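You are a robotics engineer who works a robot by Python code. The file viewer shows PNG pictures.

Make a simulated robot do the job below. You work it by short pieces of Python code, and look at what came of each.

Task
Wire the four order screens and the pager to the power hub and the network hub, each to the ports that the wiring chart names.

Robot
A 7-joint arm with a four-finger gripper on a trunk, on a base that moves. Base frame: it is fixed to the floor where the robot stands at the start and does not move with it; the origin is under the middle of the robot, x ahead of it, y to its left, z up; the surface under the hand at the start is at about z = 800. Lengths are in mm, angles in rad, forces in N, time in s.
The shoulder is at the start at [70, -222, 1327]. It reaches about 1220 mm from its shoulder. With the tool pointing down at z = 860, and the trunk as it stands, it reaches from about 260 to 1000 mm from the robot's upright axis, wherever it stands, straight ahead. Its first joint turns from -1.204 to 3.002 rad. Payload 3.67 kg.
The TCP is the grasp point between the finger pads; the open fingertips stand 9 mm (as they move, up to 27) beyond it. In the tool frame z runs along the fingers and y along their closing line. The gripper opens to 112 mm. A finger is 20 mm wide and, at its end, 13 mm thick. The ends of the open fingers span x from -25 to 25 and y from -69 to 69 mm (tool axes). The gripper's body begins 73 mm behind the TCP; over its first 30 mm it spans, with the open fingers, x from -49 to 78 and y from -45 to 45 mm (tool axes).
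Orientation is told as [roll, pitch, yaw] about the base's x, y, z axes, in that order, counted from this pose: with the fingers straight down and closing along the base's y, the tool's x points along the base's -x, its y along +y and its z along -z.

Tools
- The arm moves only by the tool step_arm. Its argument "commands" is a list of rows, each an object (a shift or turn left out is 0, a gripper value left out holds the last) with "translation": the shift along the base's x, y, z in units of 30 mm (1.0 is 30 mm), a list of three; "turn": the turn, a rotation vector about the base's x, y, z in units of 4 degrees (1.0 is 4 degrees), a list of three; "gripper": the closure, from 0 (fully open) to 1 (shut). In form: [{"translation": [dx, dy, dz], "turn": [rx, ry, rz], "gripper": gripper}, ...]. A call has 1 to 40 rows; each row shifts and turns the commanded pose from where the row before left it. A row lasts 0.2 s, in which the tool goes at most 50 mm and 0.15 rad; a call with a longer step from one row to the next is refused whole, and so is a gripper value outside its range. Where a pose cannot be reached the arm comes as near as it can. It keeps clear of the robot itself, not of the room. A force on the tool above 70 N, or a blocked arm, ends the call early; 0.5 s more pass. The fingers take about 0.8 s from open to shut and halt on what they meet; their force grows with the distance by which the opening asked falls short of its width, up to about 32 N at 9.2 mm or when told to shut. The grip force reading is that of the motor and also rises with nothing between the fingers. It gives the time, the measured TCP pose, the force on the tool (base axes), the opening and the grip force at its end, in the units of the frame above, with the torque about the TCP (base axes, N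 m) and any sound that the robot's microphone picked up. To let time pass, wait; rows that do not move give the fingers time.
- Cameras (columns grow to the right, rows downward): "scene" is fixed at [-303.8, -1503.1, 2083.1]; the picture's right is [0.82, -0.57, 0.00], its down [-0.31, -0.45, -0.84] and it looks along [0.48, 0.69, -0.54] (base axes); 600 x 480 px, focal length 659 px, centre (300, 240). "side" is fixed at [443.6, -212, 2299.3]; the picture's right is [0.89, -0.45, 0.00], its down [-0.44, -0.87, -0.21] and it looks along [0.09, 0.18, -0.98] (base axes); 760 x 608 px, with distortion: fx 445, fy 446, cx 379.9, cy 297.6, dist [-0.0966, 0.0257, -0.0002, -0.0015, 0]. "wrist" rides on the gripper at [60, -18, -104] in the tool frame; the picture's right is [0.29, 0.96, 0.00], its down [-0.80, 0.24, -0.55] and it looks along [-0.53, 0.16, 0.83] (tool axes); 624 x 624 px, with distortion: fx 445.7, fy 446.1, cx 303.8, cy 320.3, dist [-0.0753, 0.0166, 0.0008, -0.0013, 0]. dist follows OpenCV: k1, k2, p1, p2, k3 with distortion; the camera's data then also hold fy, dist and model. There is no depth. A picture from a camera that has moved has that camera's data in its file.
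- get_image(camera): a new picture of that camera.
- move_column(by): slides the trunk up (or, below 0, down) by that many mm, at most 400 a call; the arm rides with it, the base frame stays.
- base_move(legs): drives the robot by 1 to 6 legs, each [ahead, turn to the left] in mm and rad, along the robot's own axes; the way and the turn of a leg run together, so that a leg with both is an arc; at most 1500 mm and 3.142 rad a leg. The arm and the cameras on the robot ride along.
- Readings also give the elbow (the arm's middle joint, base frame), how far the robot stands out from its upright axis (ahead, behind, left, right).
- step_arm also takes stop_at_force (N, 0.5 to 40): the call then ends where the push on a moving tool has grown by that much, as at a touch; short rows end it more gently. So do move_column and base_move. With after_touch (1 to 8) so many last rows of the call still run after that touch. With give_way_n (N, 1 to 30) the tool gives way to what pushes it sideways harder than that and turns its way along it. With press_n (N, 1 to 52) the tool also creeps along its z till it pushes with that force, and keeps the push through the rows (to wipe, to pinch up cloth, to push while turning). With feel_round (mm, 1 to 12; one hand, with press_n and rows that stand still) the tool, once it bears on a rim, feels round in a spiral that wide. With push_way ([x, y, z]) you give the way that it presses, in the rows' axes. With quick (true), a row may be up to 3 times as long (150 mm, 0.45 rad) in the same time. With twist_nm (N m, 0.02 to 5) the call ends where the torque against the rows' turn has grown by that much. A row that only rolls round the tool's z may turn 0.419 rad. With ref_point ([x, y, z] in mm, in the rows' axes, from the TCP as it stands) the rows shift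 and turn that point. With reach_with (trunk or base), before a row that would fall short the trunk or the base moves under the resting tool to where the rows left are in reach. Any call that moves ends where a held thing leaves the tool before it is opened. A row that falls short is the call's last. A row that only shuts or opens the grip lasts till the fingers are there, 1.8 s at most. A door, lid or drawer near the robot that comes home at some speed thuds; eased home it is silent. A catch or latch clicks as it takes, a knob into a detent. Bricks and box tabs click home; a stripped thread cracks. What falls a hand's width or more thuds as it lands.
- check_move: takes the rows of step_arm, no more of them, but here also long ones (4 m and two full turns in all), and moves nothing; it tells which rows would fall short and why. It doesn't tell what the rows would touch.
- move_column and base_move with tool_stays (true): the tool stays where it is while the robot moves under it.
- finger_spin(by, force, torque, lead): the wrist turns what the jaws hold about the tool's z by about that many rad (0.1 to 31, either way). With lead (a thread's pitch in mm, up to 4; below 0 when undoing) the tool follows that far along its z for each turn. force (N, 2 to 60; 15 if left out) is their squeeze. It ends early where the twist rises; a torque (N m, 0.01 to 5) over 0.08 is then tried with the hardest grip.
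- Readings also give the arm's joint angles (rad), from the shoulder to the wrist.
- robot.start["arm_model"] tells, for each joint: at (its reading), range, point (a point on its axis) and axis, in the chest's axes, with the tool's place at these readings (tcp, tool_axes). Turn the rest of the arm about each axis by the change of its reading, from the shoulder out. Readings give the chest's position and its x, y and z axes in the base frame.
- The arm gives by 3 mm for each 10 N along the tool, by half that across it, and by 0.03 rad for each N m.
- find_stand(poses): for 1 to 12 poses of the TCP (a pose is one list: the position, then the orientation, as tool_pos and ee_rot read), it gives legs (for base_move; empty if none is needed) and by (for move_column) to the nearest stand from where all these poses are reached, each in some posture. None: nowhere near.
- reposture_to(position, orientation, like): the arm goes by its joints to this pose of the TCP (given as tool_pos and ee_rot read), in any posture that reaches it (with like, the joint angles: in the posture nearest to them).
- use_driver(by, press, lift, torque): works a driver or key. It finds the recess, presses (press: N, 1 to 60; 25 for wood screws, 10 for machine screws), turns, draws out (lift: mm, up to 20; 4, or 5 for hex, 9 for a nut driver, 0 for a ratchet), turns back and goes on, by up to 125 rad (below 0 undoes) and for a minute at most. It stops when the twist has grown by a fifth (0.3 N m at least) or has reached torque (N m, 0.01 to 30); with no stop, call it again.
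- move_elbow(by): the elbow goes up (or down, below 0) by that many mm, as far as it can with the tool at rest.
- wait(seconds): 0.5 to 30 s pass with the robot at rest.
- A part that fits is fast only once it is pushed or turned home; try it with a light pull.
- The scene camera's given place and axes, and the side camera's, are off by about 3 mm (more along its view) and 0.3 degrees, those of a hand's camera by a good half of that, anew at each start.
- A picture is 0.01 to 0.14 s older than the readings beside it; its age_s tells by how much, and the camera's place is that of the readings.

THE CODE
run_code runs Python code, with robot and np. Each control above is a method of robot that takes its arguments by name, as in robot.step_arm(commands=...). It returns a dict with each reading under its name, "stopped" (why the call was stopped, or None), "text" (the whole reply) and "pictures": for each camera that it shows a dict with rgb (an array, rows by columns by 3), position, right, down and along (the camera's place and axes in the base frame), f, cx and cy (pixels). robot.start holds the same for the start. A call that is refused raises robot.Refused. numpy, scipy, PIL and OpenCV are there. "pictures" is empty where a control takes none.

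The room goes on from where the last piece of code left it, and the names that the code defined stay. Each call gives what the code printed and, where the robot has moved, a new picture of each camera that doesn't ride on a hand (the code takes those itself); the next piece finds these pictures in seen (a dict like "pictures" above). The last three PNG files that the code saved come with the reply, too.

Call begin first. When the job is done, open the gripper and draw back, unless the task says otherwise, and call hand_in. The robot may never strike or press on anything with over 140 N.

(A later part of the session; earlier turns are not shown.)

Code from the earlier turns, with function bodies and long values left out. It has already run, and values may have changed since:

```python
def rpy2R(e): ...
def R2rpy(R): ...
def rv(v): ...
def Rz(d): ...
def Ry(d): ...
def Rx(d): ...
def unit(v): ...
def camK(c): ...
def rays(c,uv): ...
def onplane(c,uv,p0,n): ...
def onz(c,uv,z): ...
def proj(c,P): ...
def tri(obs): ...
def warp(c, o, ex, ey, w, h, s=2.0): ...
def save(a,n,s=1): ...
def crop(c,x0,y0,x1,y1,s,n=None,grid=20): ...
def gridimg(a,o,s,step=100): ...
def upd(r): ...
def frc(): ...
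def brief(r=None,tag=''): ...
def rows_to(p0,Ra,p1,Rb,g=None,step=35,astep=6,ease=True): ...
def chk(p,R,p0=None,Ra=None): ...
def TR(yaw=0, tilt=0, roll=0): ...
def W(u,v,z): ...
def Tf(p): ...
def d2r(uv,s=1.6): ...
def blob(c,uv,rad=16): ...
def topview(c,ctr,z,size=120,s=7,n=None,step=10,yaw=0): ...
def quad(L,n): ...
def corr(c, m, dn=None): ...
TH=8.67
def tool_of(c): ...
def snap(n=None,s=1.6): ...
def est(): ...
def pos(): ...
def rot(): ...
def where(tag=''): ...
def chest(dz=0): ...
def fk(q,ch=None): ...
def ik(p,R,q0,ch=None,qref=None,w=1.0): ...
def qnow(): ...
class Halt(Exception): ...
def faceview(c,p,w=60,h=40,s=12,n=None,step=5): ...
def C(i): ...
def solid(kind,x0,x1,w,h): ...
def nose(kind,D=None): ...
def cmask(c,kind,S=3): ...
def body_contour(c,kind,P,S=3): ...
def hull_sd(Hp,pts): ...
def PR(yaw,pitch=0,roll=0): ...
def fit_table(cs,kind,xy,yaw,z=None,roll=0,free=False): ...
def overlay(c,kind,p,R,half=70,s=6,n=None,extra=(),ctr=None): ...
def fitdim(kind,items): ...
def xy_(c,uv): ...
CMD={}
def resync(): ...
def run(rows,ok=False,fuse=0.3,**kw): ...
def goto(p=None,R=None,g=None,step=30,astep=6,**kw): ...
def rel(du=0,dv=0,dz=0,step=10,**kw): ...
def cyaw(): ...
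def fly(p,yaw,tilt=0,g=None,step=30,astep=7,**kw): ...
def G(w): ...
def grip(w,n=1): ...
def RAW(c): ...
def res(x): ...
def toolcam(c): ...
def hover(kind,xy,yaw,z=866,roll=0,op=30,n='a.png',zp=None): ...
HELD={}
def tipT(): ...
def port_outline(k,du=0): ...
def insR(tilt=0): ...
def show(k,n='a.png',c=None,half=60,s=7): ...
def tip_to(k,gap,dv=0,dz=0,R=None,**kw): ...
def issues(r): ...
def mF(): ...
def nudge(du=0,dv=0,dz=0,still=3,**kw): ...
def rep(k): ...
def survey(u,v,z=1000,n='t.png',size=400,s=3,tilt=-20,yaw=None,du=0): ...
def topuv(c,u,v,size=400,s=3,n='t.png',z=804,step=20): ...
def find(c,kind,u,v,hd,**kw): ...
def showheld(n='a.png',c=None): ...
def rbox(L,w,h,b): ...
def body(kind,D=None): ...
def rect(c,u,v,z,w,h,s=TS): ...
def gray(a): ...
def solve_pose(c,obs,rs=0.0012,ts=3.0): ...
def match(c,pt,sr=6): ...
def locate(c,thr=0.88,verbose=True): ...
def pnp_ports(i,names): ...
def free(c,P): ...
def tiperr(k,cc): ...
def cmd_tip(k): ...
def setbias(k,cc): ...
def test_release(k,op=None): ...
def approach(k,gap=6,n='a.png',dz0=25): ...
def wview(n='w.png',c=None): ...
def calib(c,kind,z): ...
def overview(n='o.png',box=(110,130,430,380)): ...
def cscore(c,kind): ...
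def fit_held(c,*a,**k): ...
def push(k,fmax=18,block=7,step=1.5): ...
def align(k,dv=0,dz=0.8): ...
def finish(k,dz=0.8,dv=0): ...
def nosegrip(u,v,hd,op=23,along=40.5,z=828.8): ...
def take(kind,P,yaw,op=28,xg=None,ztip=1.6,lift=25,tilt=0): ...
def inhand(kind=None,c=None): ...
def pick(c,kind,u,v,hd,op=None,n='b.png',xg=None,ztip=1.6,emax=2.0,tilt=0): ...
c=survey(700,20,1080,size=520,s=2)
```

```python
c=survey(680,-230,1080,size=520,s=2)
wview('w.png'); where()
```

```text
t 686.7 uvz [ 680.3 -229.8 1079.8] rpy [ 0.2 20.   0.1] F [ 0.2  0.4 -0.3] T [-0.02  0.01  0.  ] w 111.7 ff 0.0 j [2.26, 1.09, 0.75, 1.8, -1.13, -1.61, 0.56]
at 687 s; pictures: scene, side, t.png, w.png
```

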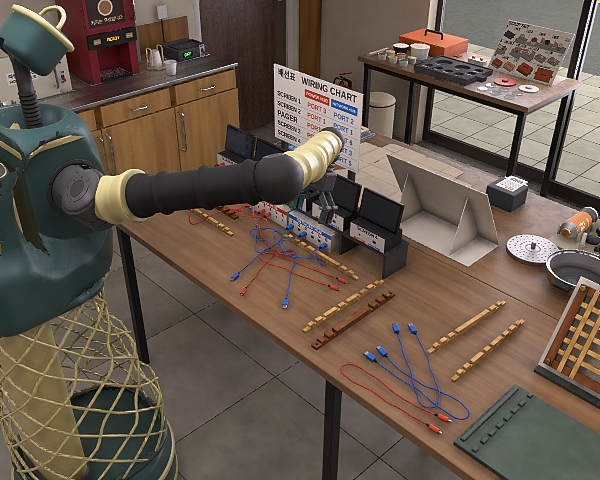

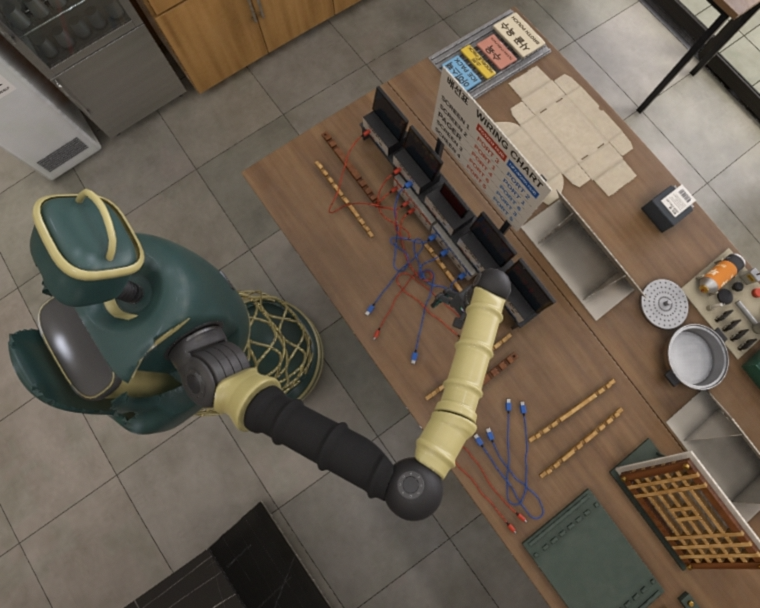

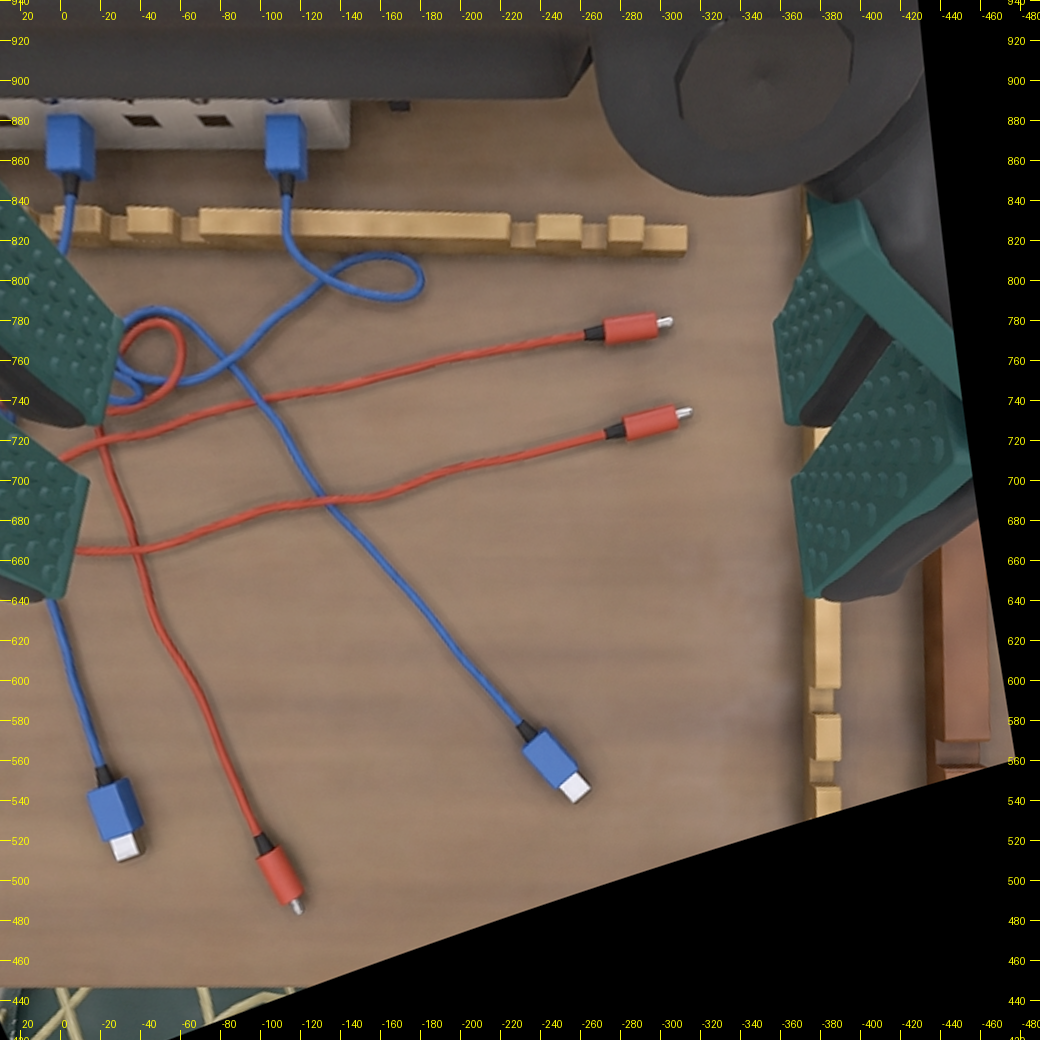

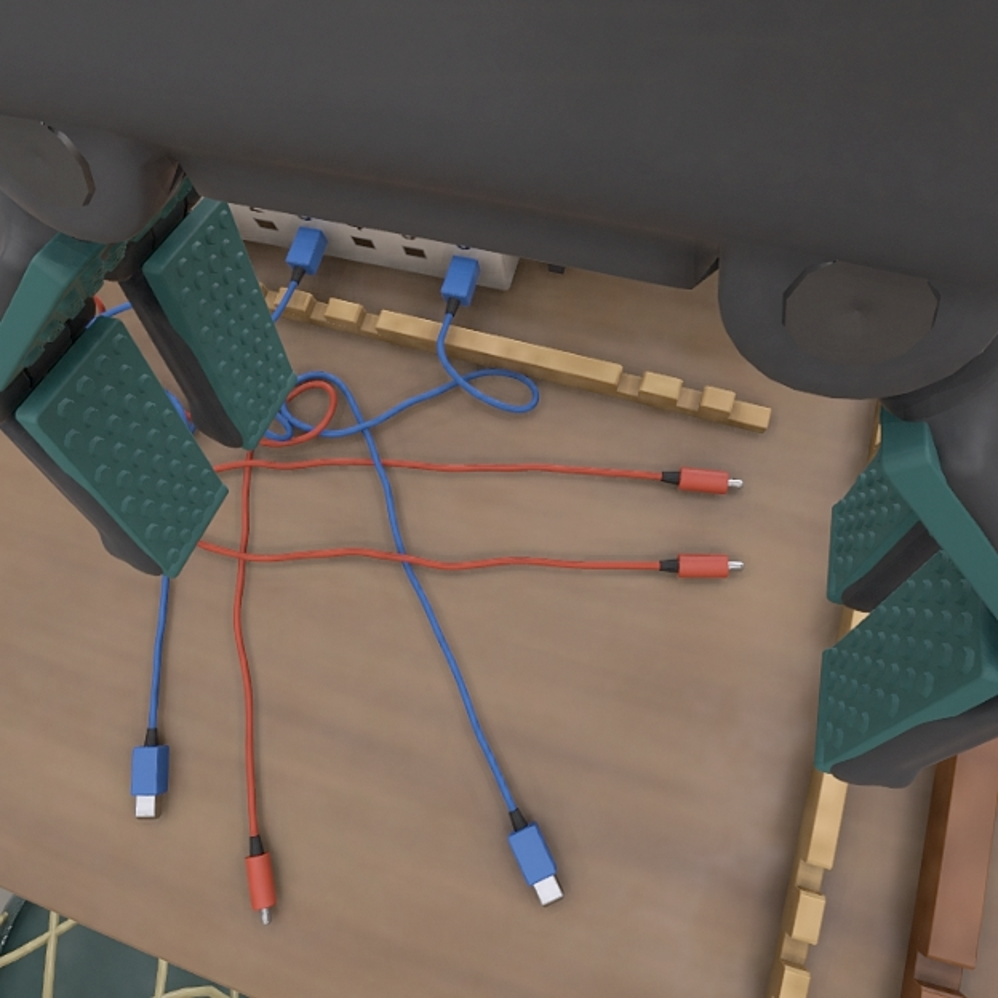

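```python
c2=c
fly(W(740,-250,980),TH-50,0,g=G(60))
pick(c2,'r',777,-286,-84,op=23)
where()
```

```text
found uv [ 775.  -284.5  806. ] heading -82.1 rms 0.44
plug [ 809.64 -166.14  806.  ] yaw -73.2 rms 0.66
shut t 695.9 uvz [ 773.3 -263.6  828.3] rpy [  0.1   0.2 -81.8] F [1.2 0.1 2.1] T [-0.07 -0.05  0.04] w 12.6 ff 31.2 j [1.93, 0.99, 0.62, 1.65, -1.38, -0.92, 1.96] 
held [-22.64   0.68  22.94] yaw,rms [-0.15  0.36] | free pitch 2.9 rms 0.27
 t 697.3 uvz [ 774.  -262.9  853.4] rpy [  0.    0.3 -82. ] F [0.1 1.6 0.5] T [ 0.01 -0.    0.02] w 12.6 ff 31.4 j [1.96, 1.0, 0.63, 1.66, -1.38, -0.96, 1.96]
at 697 s; pictures: scene, side, b.png
```

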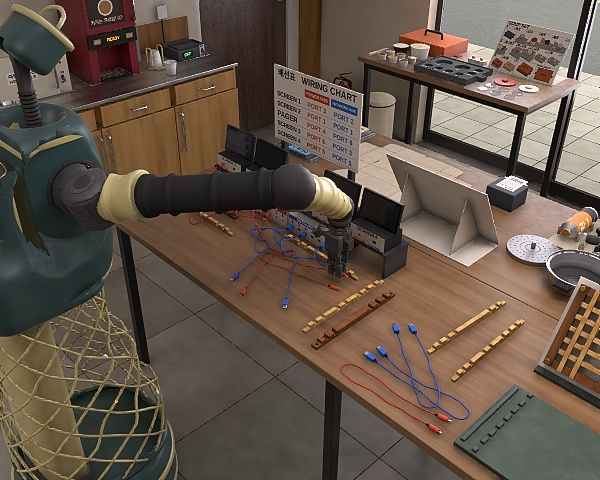

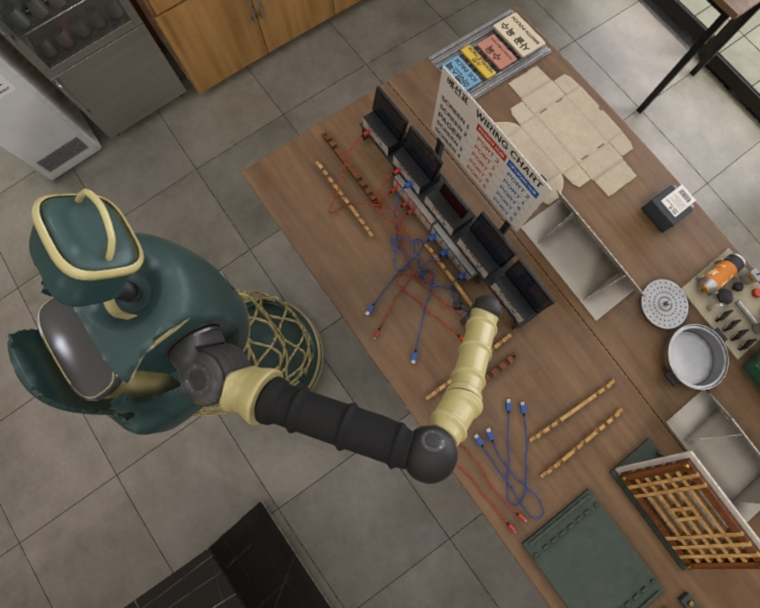

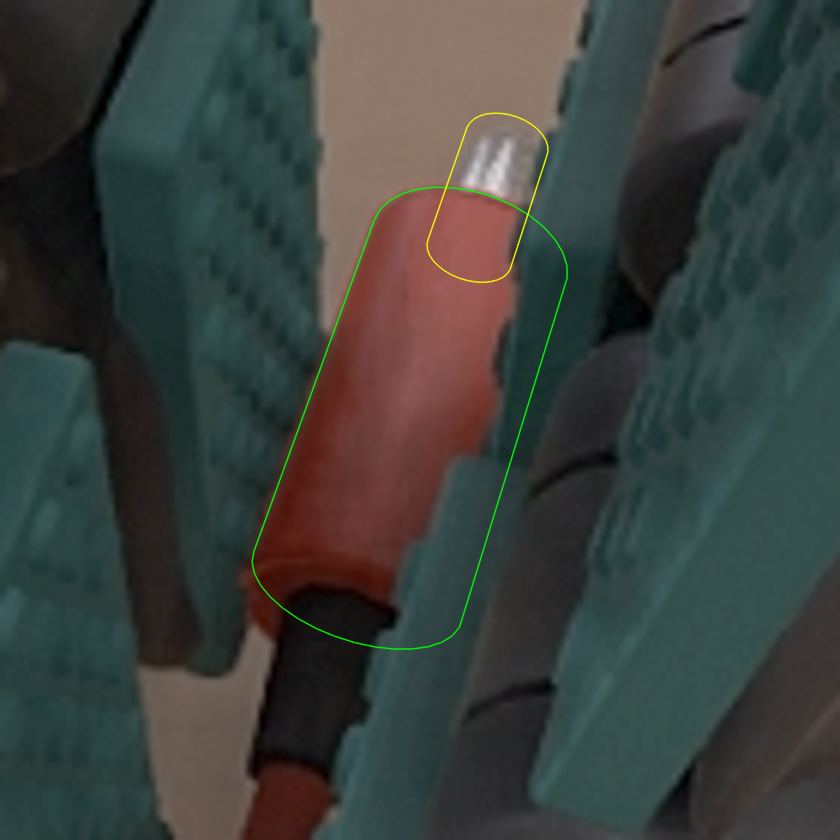

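```python
fly(W(775,-240,900),TH-60,0,step=15)
fly(W(790,-250,965),TH,0,step=15); where()
c=inhand(); wview('w.png')
cc=approach('S4p',dz0=6)
```

```text
t 701.4 uvz [ 789.  -251.2  964.3] rpy [ 0.1 -0.2 -0.1] F [-0.   0.6  0.2] T [-0.01  0.    0.01] w 13.4 ff 31.5 j [2.06, 1.04, 0.76, 1.69, -1.36, -1.17, 0.54] 
held [-22.94   0.68  22.94] yaw,rms [0.55 0.43] | free pitch 4.5 rms 0.27
 t 704.4 uvz [ 840.1 -253.3  942.3] rpy [ 0.1 -0.1 -0.1] F [-0.9  0.4 -0.1] T [ 0.02 -0.03 -0.01] w 13.4 ff 31.6 j [1.98, 0.95, 0.77, 1.54, -1.3, -1.13, 0.46] 
located by ['N4', 'N5', 'N5d', 'N5t', 'N5u', 'N6d', 'S3pl0', 'S3n', 'S3nl2', 'S3nl3', 'S4p', 'S4pt0', 'S4n', 'S4nl0', 'S4nl1', 'S4nl2', 'S4nt0'] shift [0.4  0.04 0.57] sd [0.17 0.18 0.15] res [0.4 0.3 0.1 0.1 0.2 0.1 0.1 0.3 0.2 0.2 0.5 0.2 0.3 0.4 0.4 0.3 0. ]
tip-port (u,v,z) [-5.12 -0.48  0.6 ] cmd [-5.85 -0.09 -0.01]
at 704 s; pictures: scene, side, w.png, a.png
```

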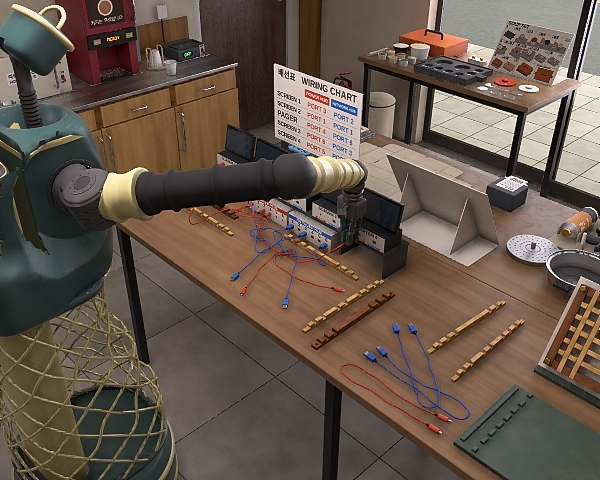

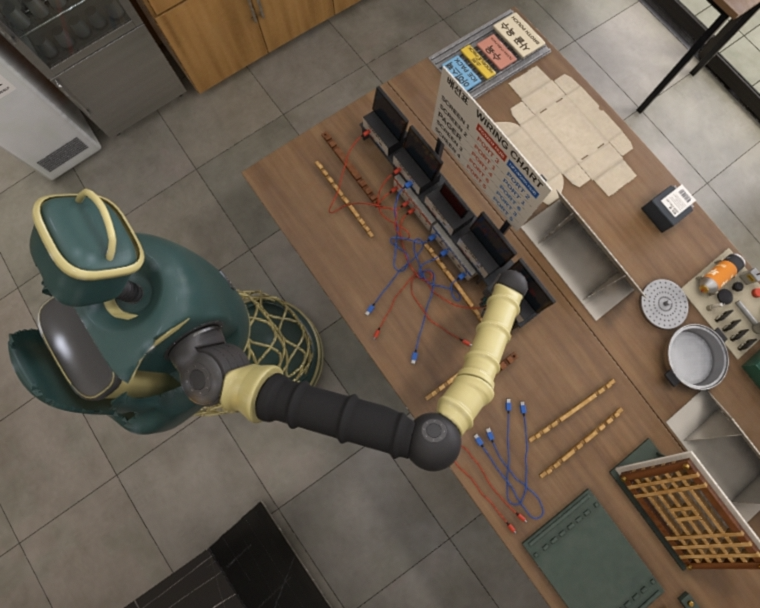

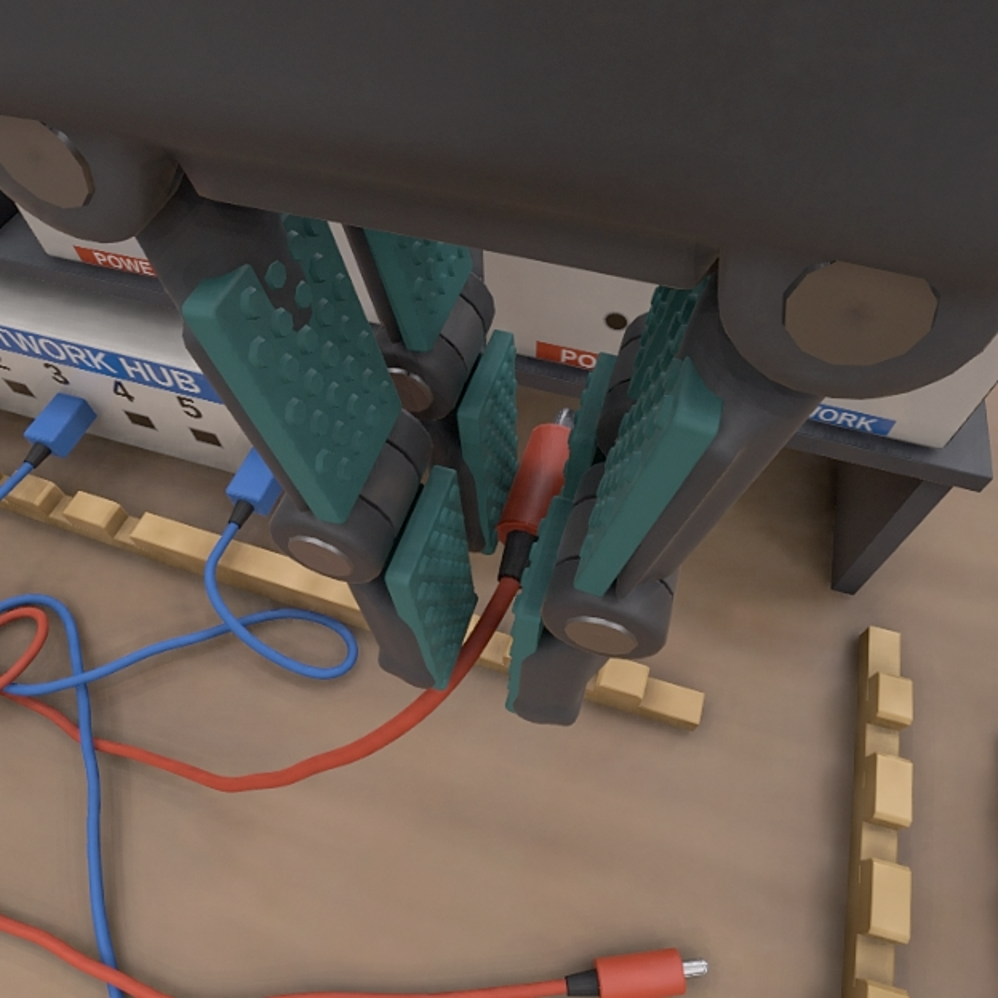

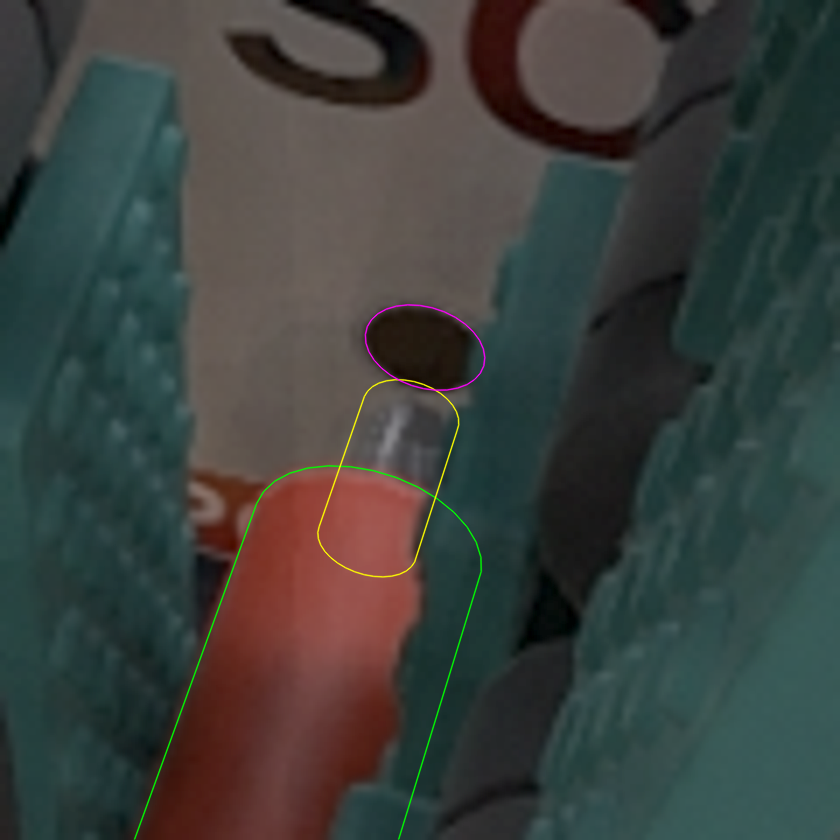

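```python
finish('S4p',dz=1.4)
fly(W(770,-250,1000),TH,10,g=G(70))
c=survey(680,-230,1080,size=520,s=2)
```

```text
>> ['heard: snap']
  (off by [-7.32 -0.1   0.54] [-0.01  0.86  0.05] )
-0.9:(0 -0 -0) 0.2:(-1 2 -1) 0.8:(-3 3 -3) 2.3:(-3 2 -1) 3.2:(-5 2 -1) 4.1:(-6 1 -1) 4.4:(-9 1 -0) 5.4:(-11 1 -0) 8.0:(-8 -0 1)* 9.4:(-8 -1 -1) 9.5:(-12 0 -0) 8.9:(-17 0 -0) 8.1:(-23 2 0)
pull test F [ 4.8  1.1 -2. ] tip [9.3 0.3 0.5]
released t 720.8 uvz [ 837.5 -251.8  974.5] rpy [ 0.1 -0.  -0.2] F [ 0.4 -0.3  0. ] T [-0.03  0.02  0.01] w 19.5 ff 0.1 j [2.03, 0.96, 0.78, 1.56, -1.29, -1.18, 0.47]
at 724 s; pictures: scene, side, t.png
```

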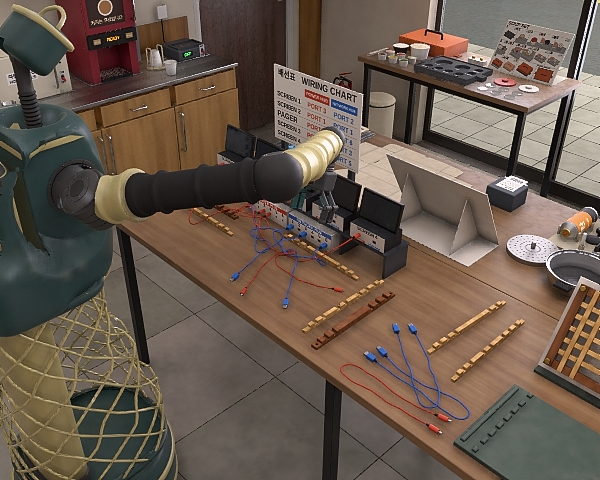

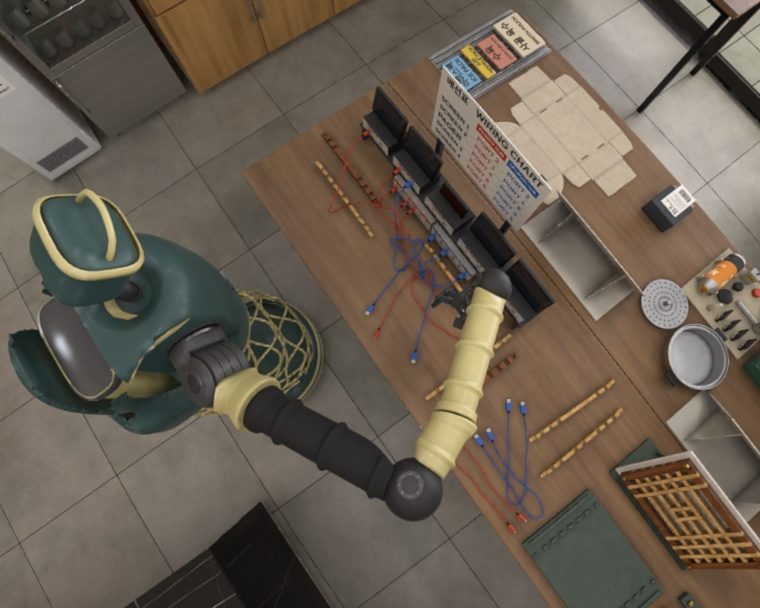

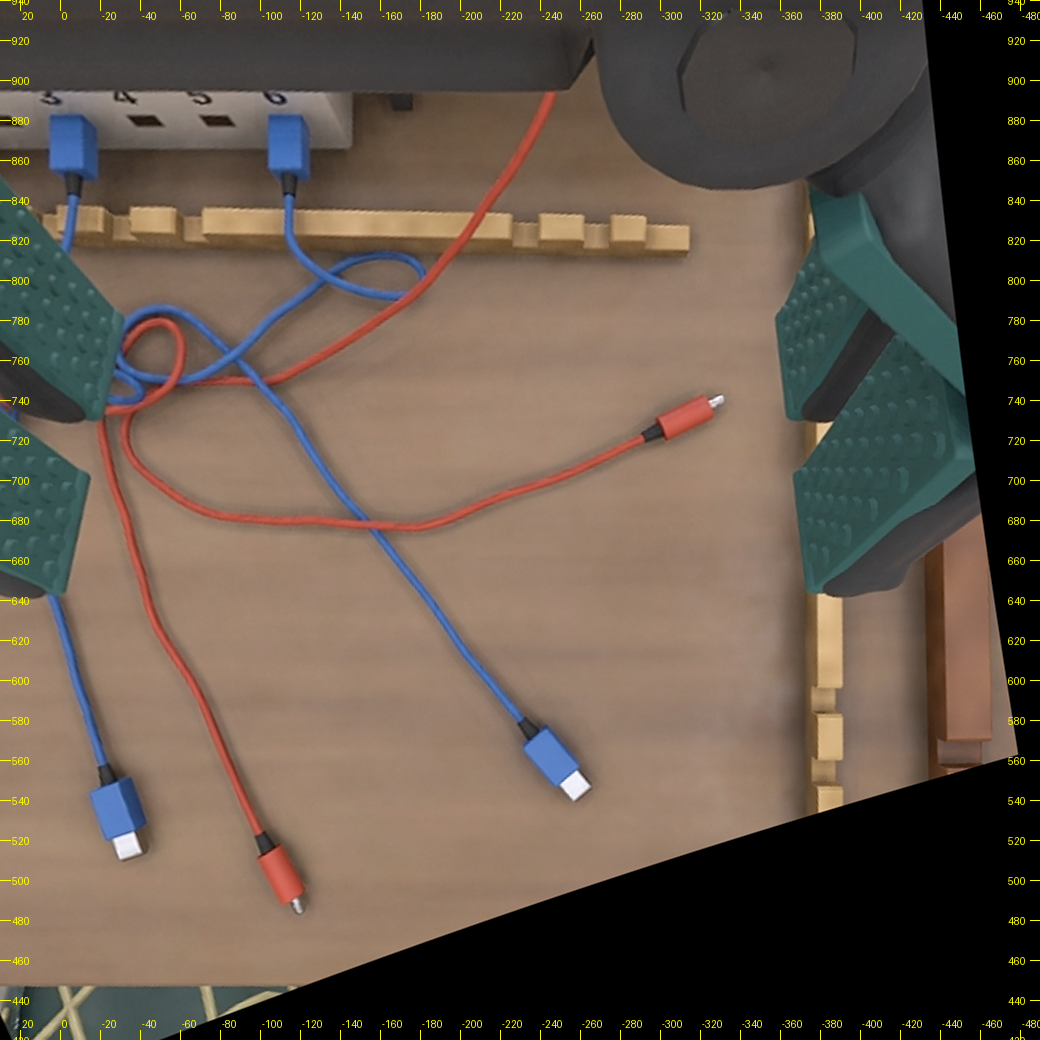

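```python
c2=c
fly(W(720,-280,980),TH-50,0,g=G(60))
pick(c2,'r',732,-312,-63,op=24)
fly(W(700,-250,900),TH-60,0,step=20)
fly(W(660,-100,960),TH-20,0,step=25)
fly(W(690,60,960),TH+10,0,step=25)
fly(W(790,137,915),TH,0,step=20); where()
c=inhand(); showheld('b.png',c); wview('w.png')
```

```text
found uv [ 730.8 -311.7  806. ] heading -64.1 rms 0.28
plug [ 769.79 -197.68  806.  ] yaw -55.2 rms 0.5
shut t 732.9 uvz [ 720.9 -291.5  827.2] rpy [ -0.    0.1 -64.1] F [-0.1  0.4  0.5] T [ 0.01 -0.    0.02] w 12.9 ff 31.7 j [1.98, 1.1, 0.59, 1.75, -1.48, -0.94, 1.67] 
held [-23.11   0.78  22.78] yaw,rms [0.26 0.44] | free pitch 4.3 rms 0.3
 t 742.5 uvz [789.1 135.6 916.7] rpy [0.2 0.1 0.2] F [-0.2  1.   0. ] T [ 0.01 -0.    0.02] w 12.9 ff 31.3 j [1.89, 0.48, 0.89, 1.73, -1.34, -1.02, 1.11] 
held [-23.34   0.58  22.78] yaw,rms [0.27 0.38] | free pitch 1.9 rms 0.35
at 743 s; pictures: scene, side, b.png, w.png
```

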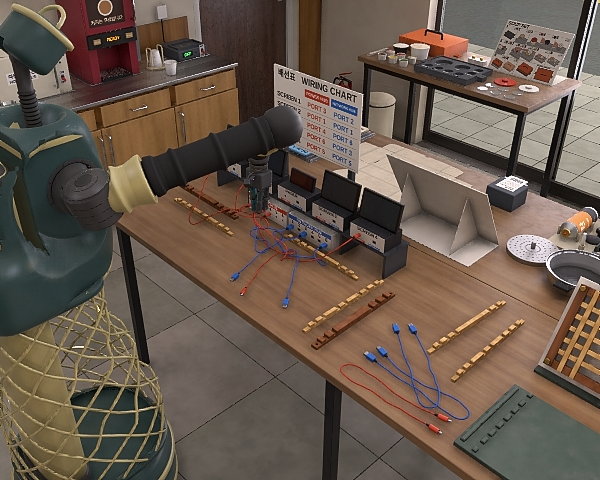

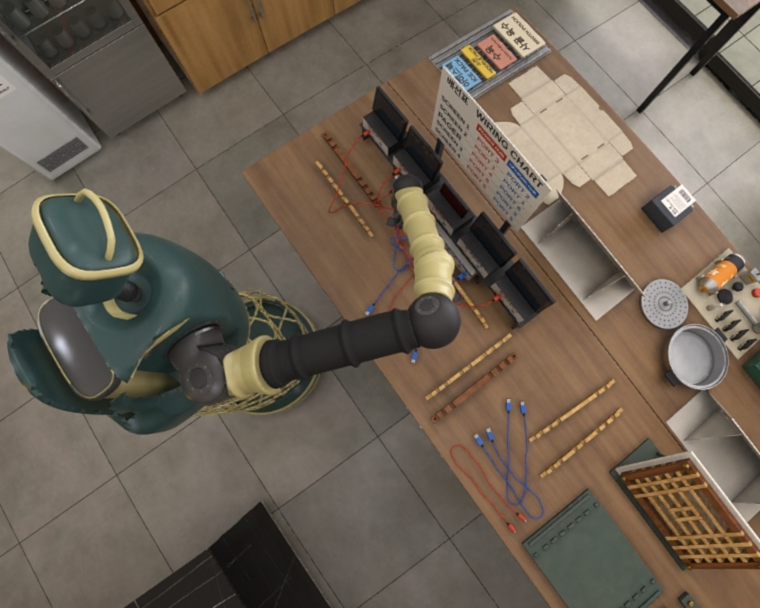

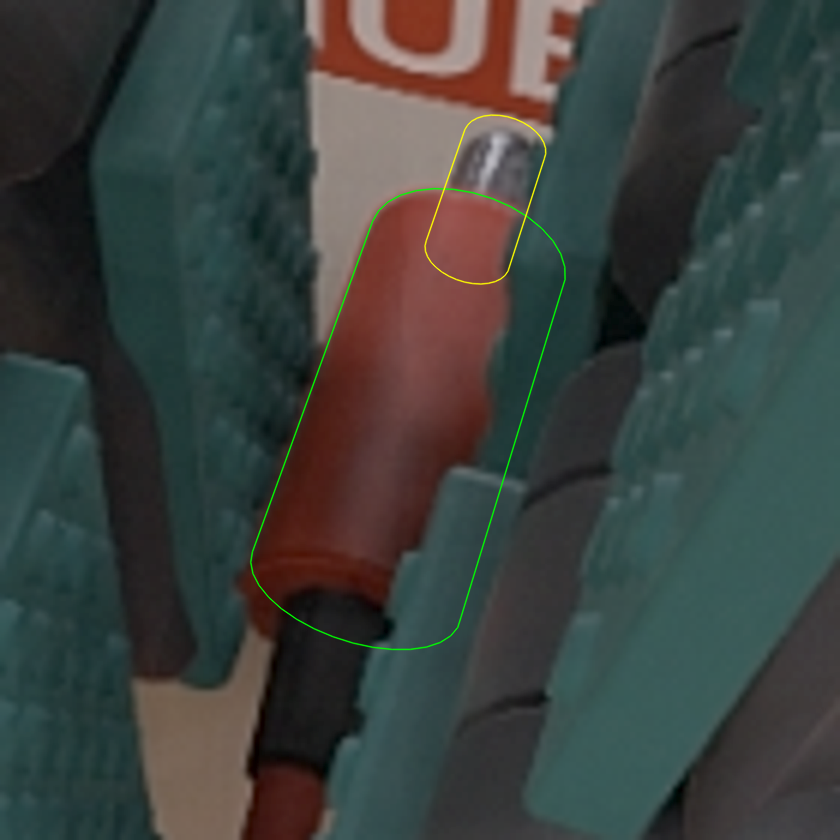

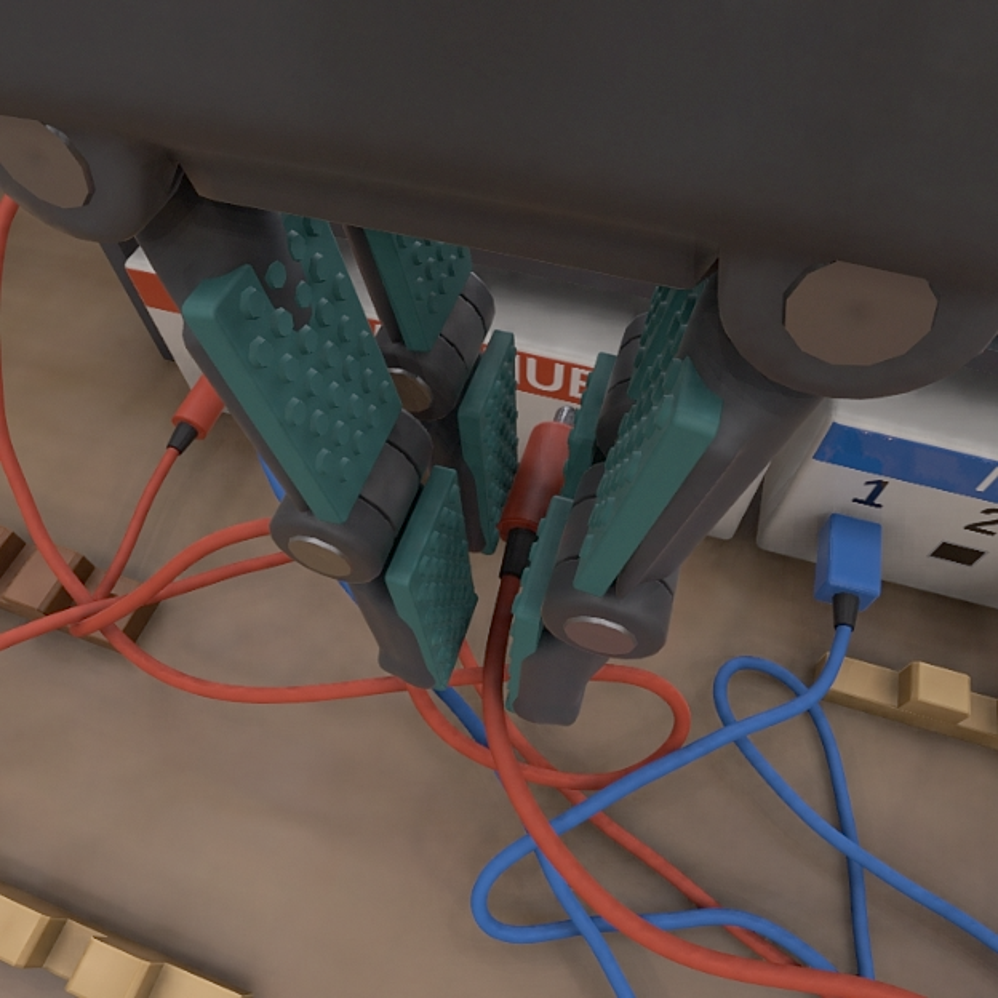

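```python
fly(W(812,137,900),TH,0,step=12)
cc=approach('P5',dz0=20); wview('w.png')
```

```text
t 747.1 uvz [818.7 138.  848.1] rpy [-0.1 -0.1 -0.3] F [ 1.2 -0.2  0.7] T [0.   0.   0.04] w 12.9 ff 32.2 j [1.79, 0.44, 0.87, 1.61, -1.36, -0.97, 1.08] 
located by ['P5', 'P5d'] shift [ 0.97 -0.96 -0.11] sd [1.21 0.31 1.23] res [0.7 0.6]
tip-port (u,v,z) [-5.52  0.07 -0.83] cmd [-6.17  0.31 -0.26]
at 747 s; pictures: scene, side, a.png, w.png
```

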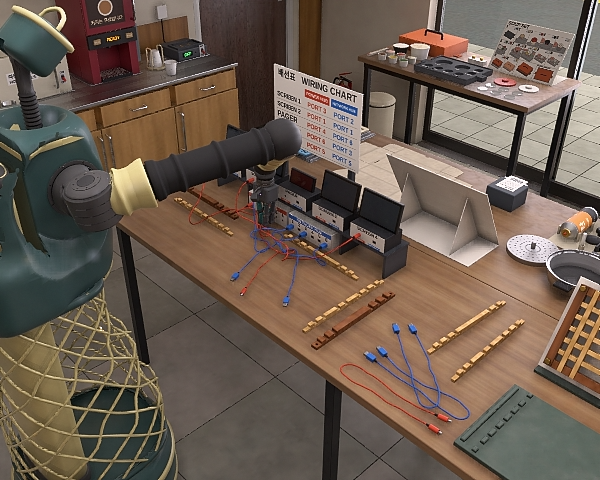

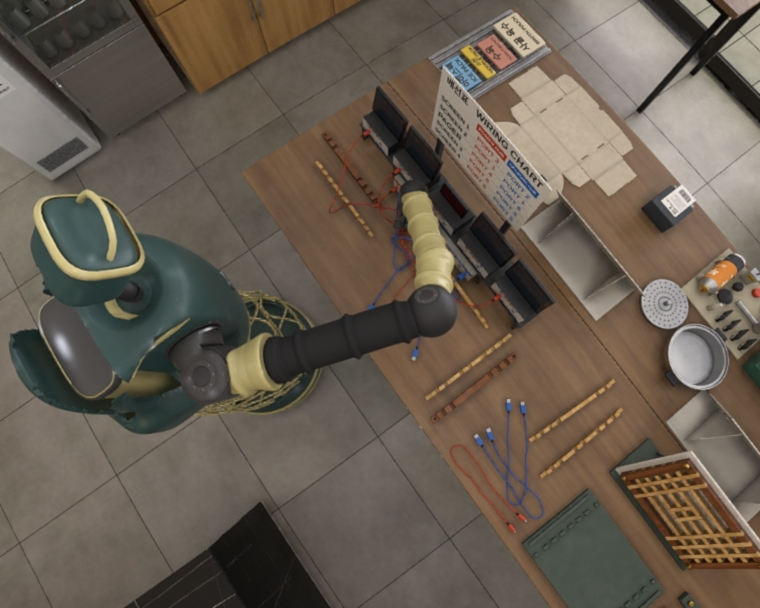

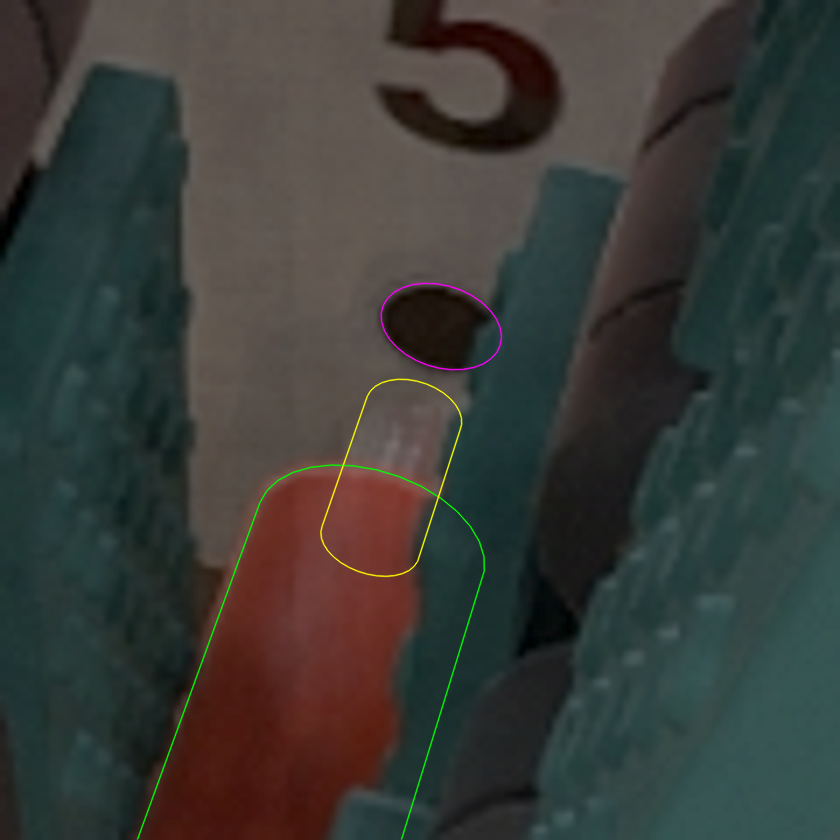

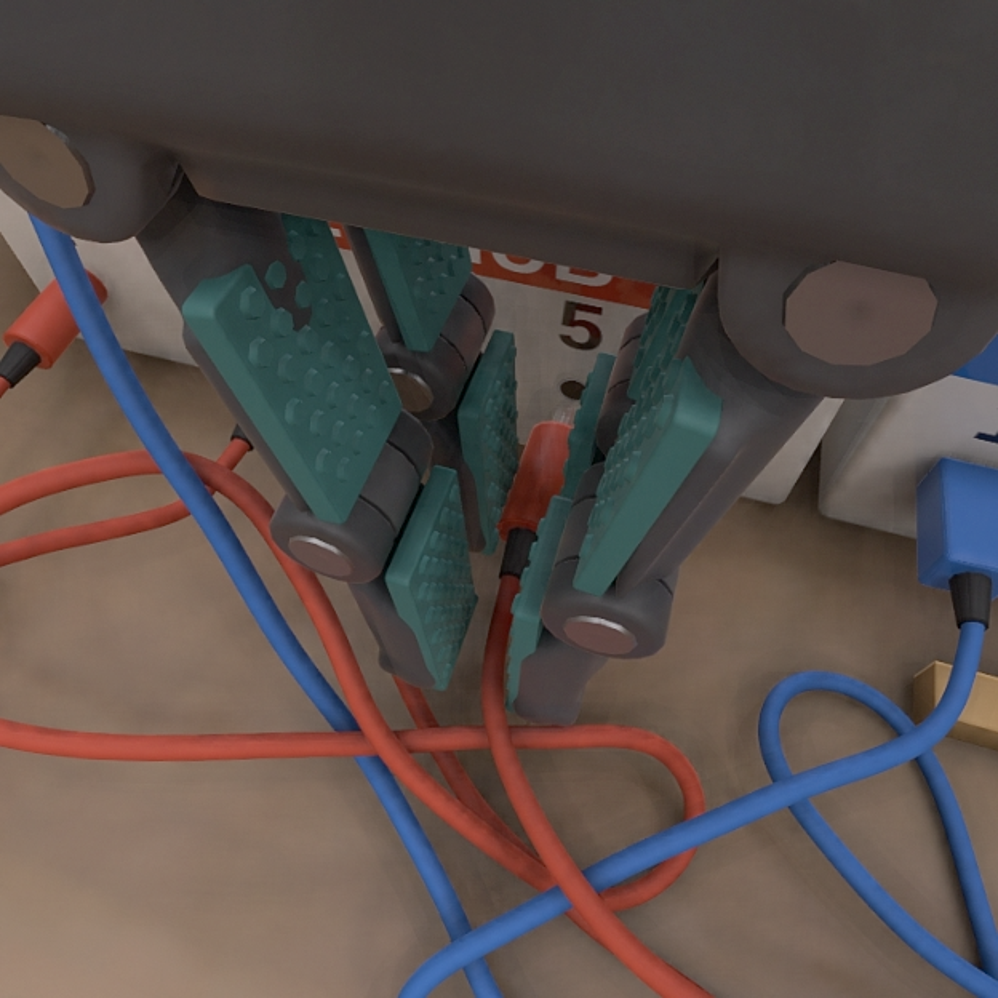

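```python
finish('P5',dz=0.9)
fly(W(790,130,980),TH,0,g=G(50))
c=survey(700,20,1080,size=520,s=2)
```

```text
>> ['heard: snap']
  (off by [-7.48  0.1  -0.04] [-0.23  0.64 -0.07] )
  (off by [-7.62  0.24  0.22] [-0.35  0.69 -0.15] )
-0.9:(0 -0 -0) 0.4:(-0 -0 -1) 1.5:(-1 0 -2) 2.4:(-3 0 -1) 3.0:(-5 -1 -1) 4.0:(-7 -0 -1) 4.8:(-8 -1 -1) 5.3:(-11 1 1) 7.9:(-8 1 -2)* 9.4:(-8 1 -1) 9.0:(-13 -1 0) 8.8:(-17 -2 0) 8.9:(-21 -2 1)
pull test F [ 2.5  2.2 -2.4] tip [9.3 0.2 0.3]
released t 762.8 uvz [817.7 137.7 881.1] rpy [-0.2 -0.2 -0.3] F [-0.6 -0.4  0.2] T [0.   0.01 0.02] w 19.1 ff 0.1 j [1.82, 0.45, 0.89, 1.64, -1.35, -1.0, 1.08]
at 767 s; pictures: scene, side, t.png
```

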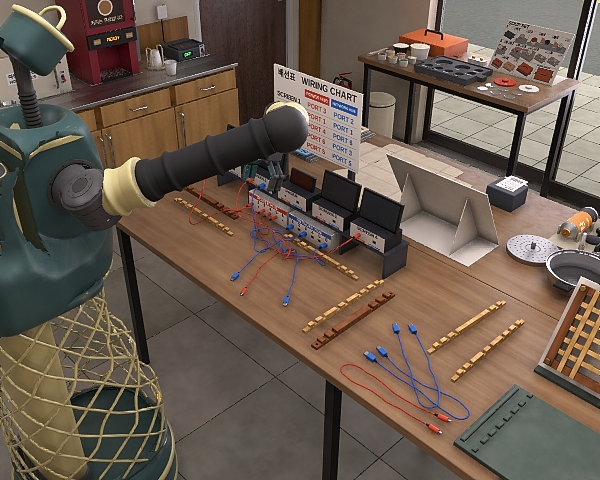

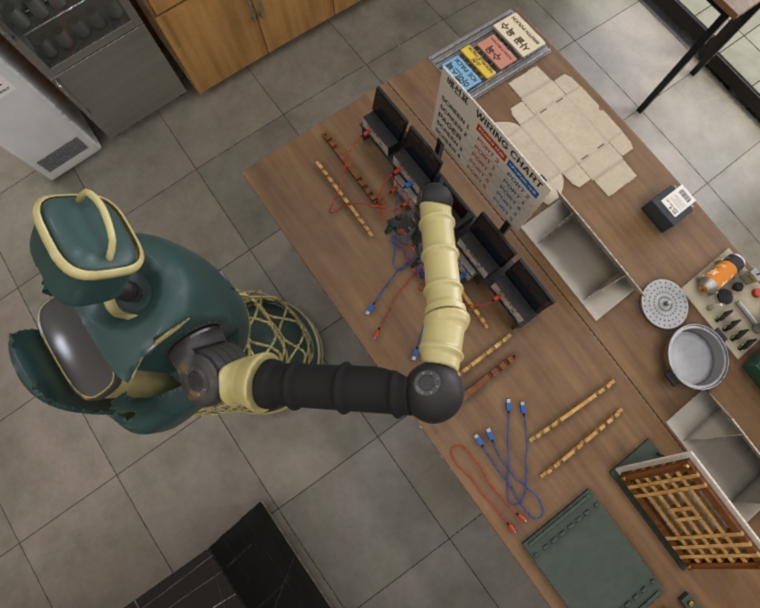

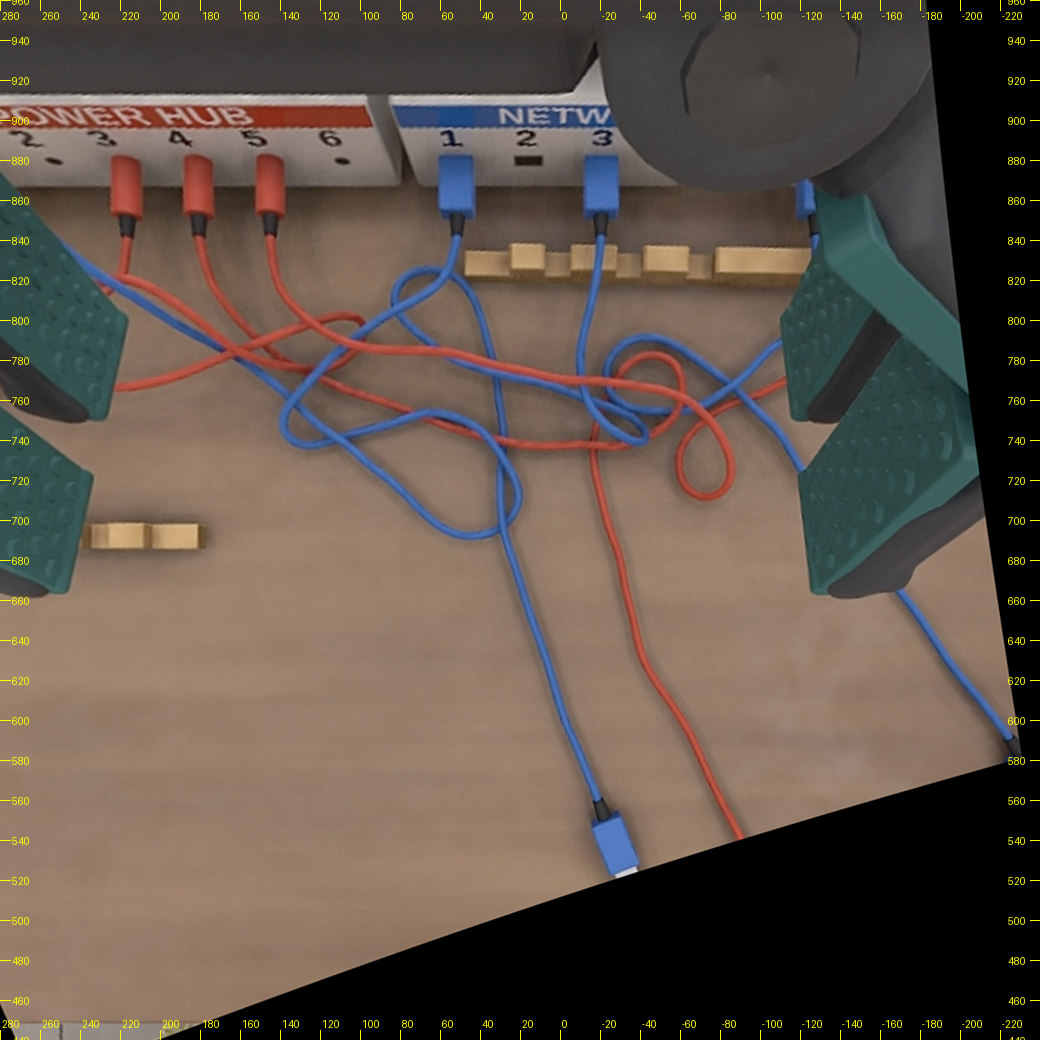

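```python
def chk(p,yaw,tilt=0):
    rows=rows_to(CMD['p'],CMD['R'],p,TR(yaw,tilt),step=60,astep=10,ease=False)
    return robot.check_move(commands=rows[:40])['text'][:260]
for q,y in [((750,-600,828),90),((610,-610,828),90),((650,-900,828),0),((500,-560,828),0),((650,-900,1220),0),((500,-560,1220),0)]:
    print(q,y,chk(W(*q),TH+y))
c=survey(640,-660,1100,size=560,s=1.9); wview('w.png'); where()
```

```text
(750, -600, 828) 90 every row is in reach
(610, -610, 828) 90 every row is in reach
(650, -900, 828) 0 would fall short: row 15, 16 (row 15: the arm is stretched; short by 4.0 mm and 0.0 rad; no clear posture reaches the last pose from here; it does with the base 300.0 mm ahead and 0.0 to the left and the trunk moved by -150.0; with reach_with the robot looks f
(500, -560, 828) 0 every row is in reach
(650, -900, 1220) 0 would fall short: row 16 (row 16: the arm is stretched; short by 60.0 mm and 0.035 rad; no clear posture reaches the last pose from here; it does with the base 450.0 mm ahead and 0.0 to the left; with reach_with the robot looks for a place from which the rows 
(500, -560, 1220) 0 every row is in reach
 t 772.9 uvz [ 638.8 -659.  1099.4] rpy [-0.1 20.  -0.2] F [ 0.5 -0.2 -1.3] T [ 0.01 -0.02 -0.04] w 112.0 ff 0.0 j [2.34, 1.36, 0.75, 1.25, -1.49, -1.9, -0.14]
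at 773 s; pictures: scene, side, t.png, w.png
```

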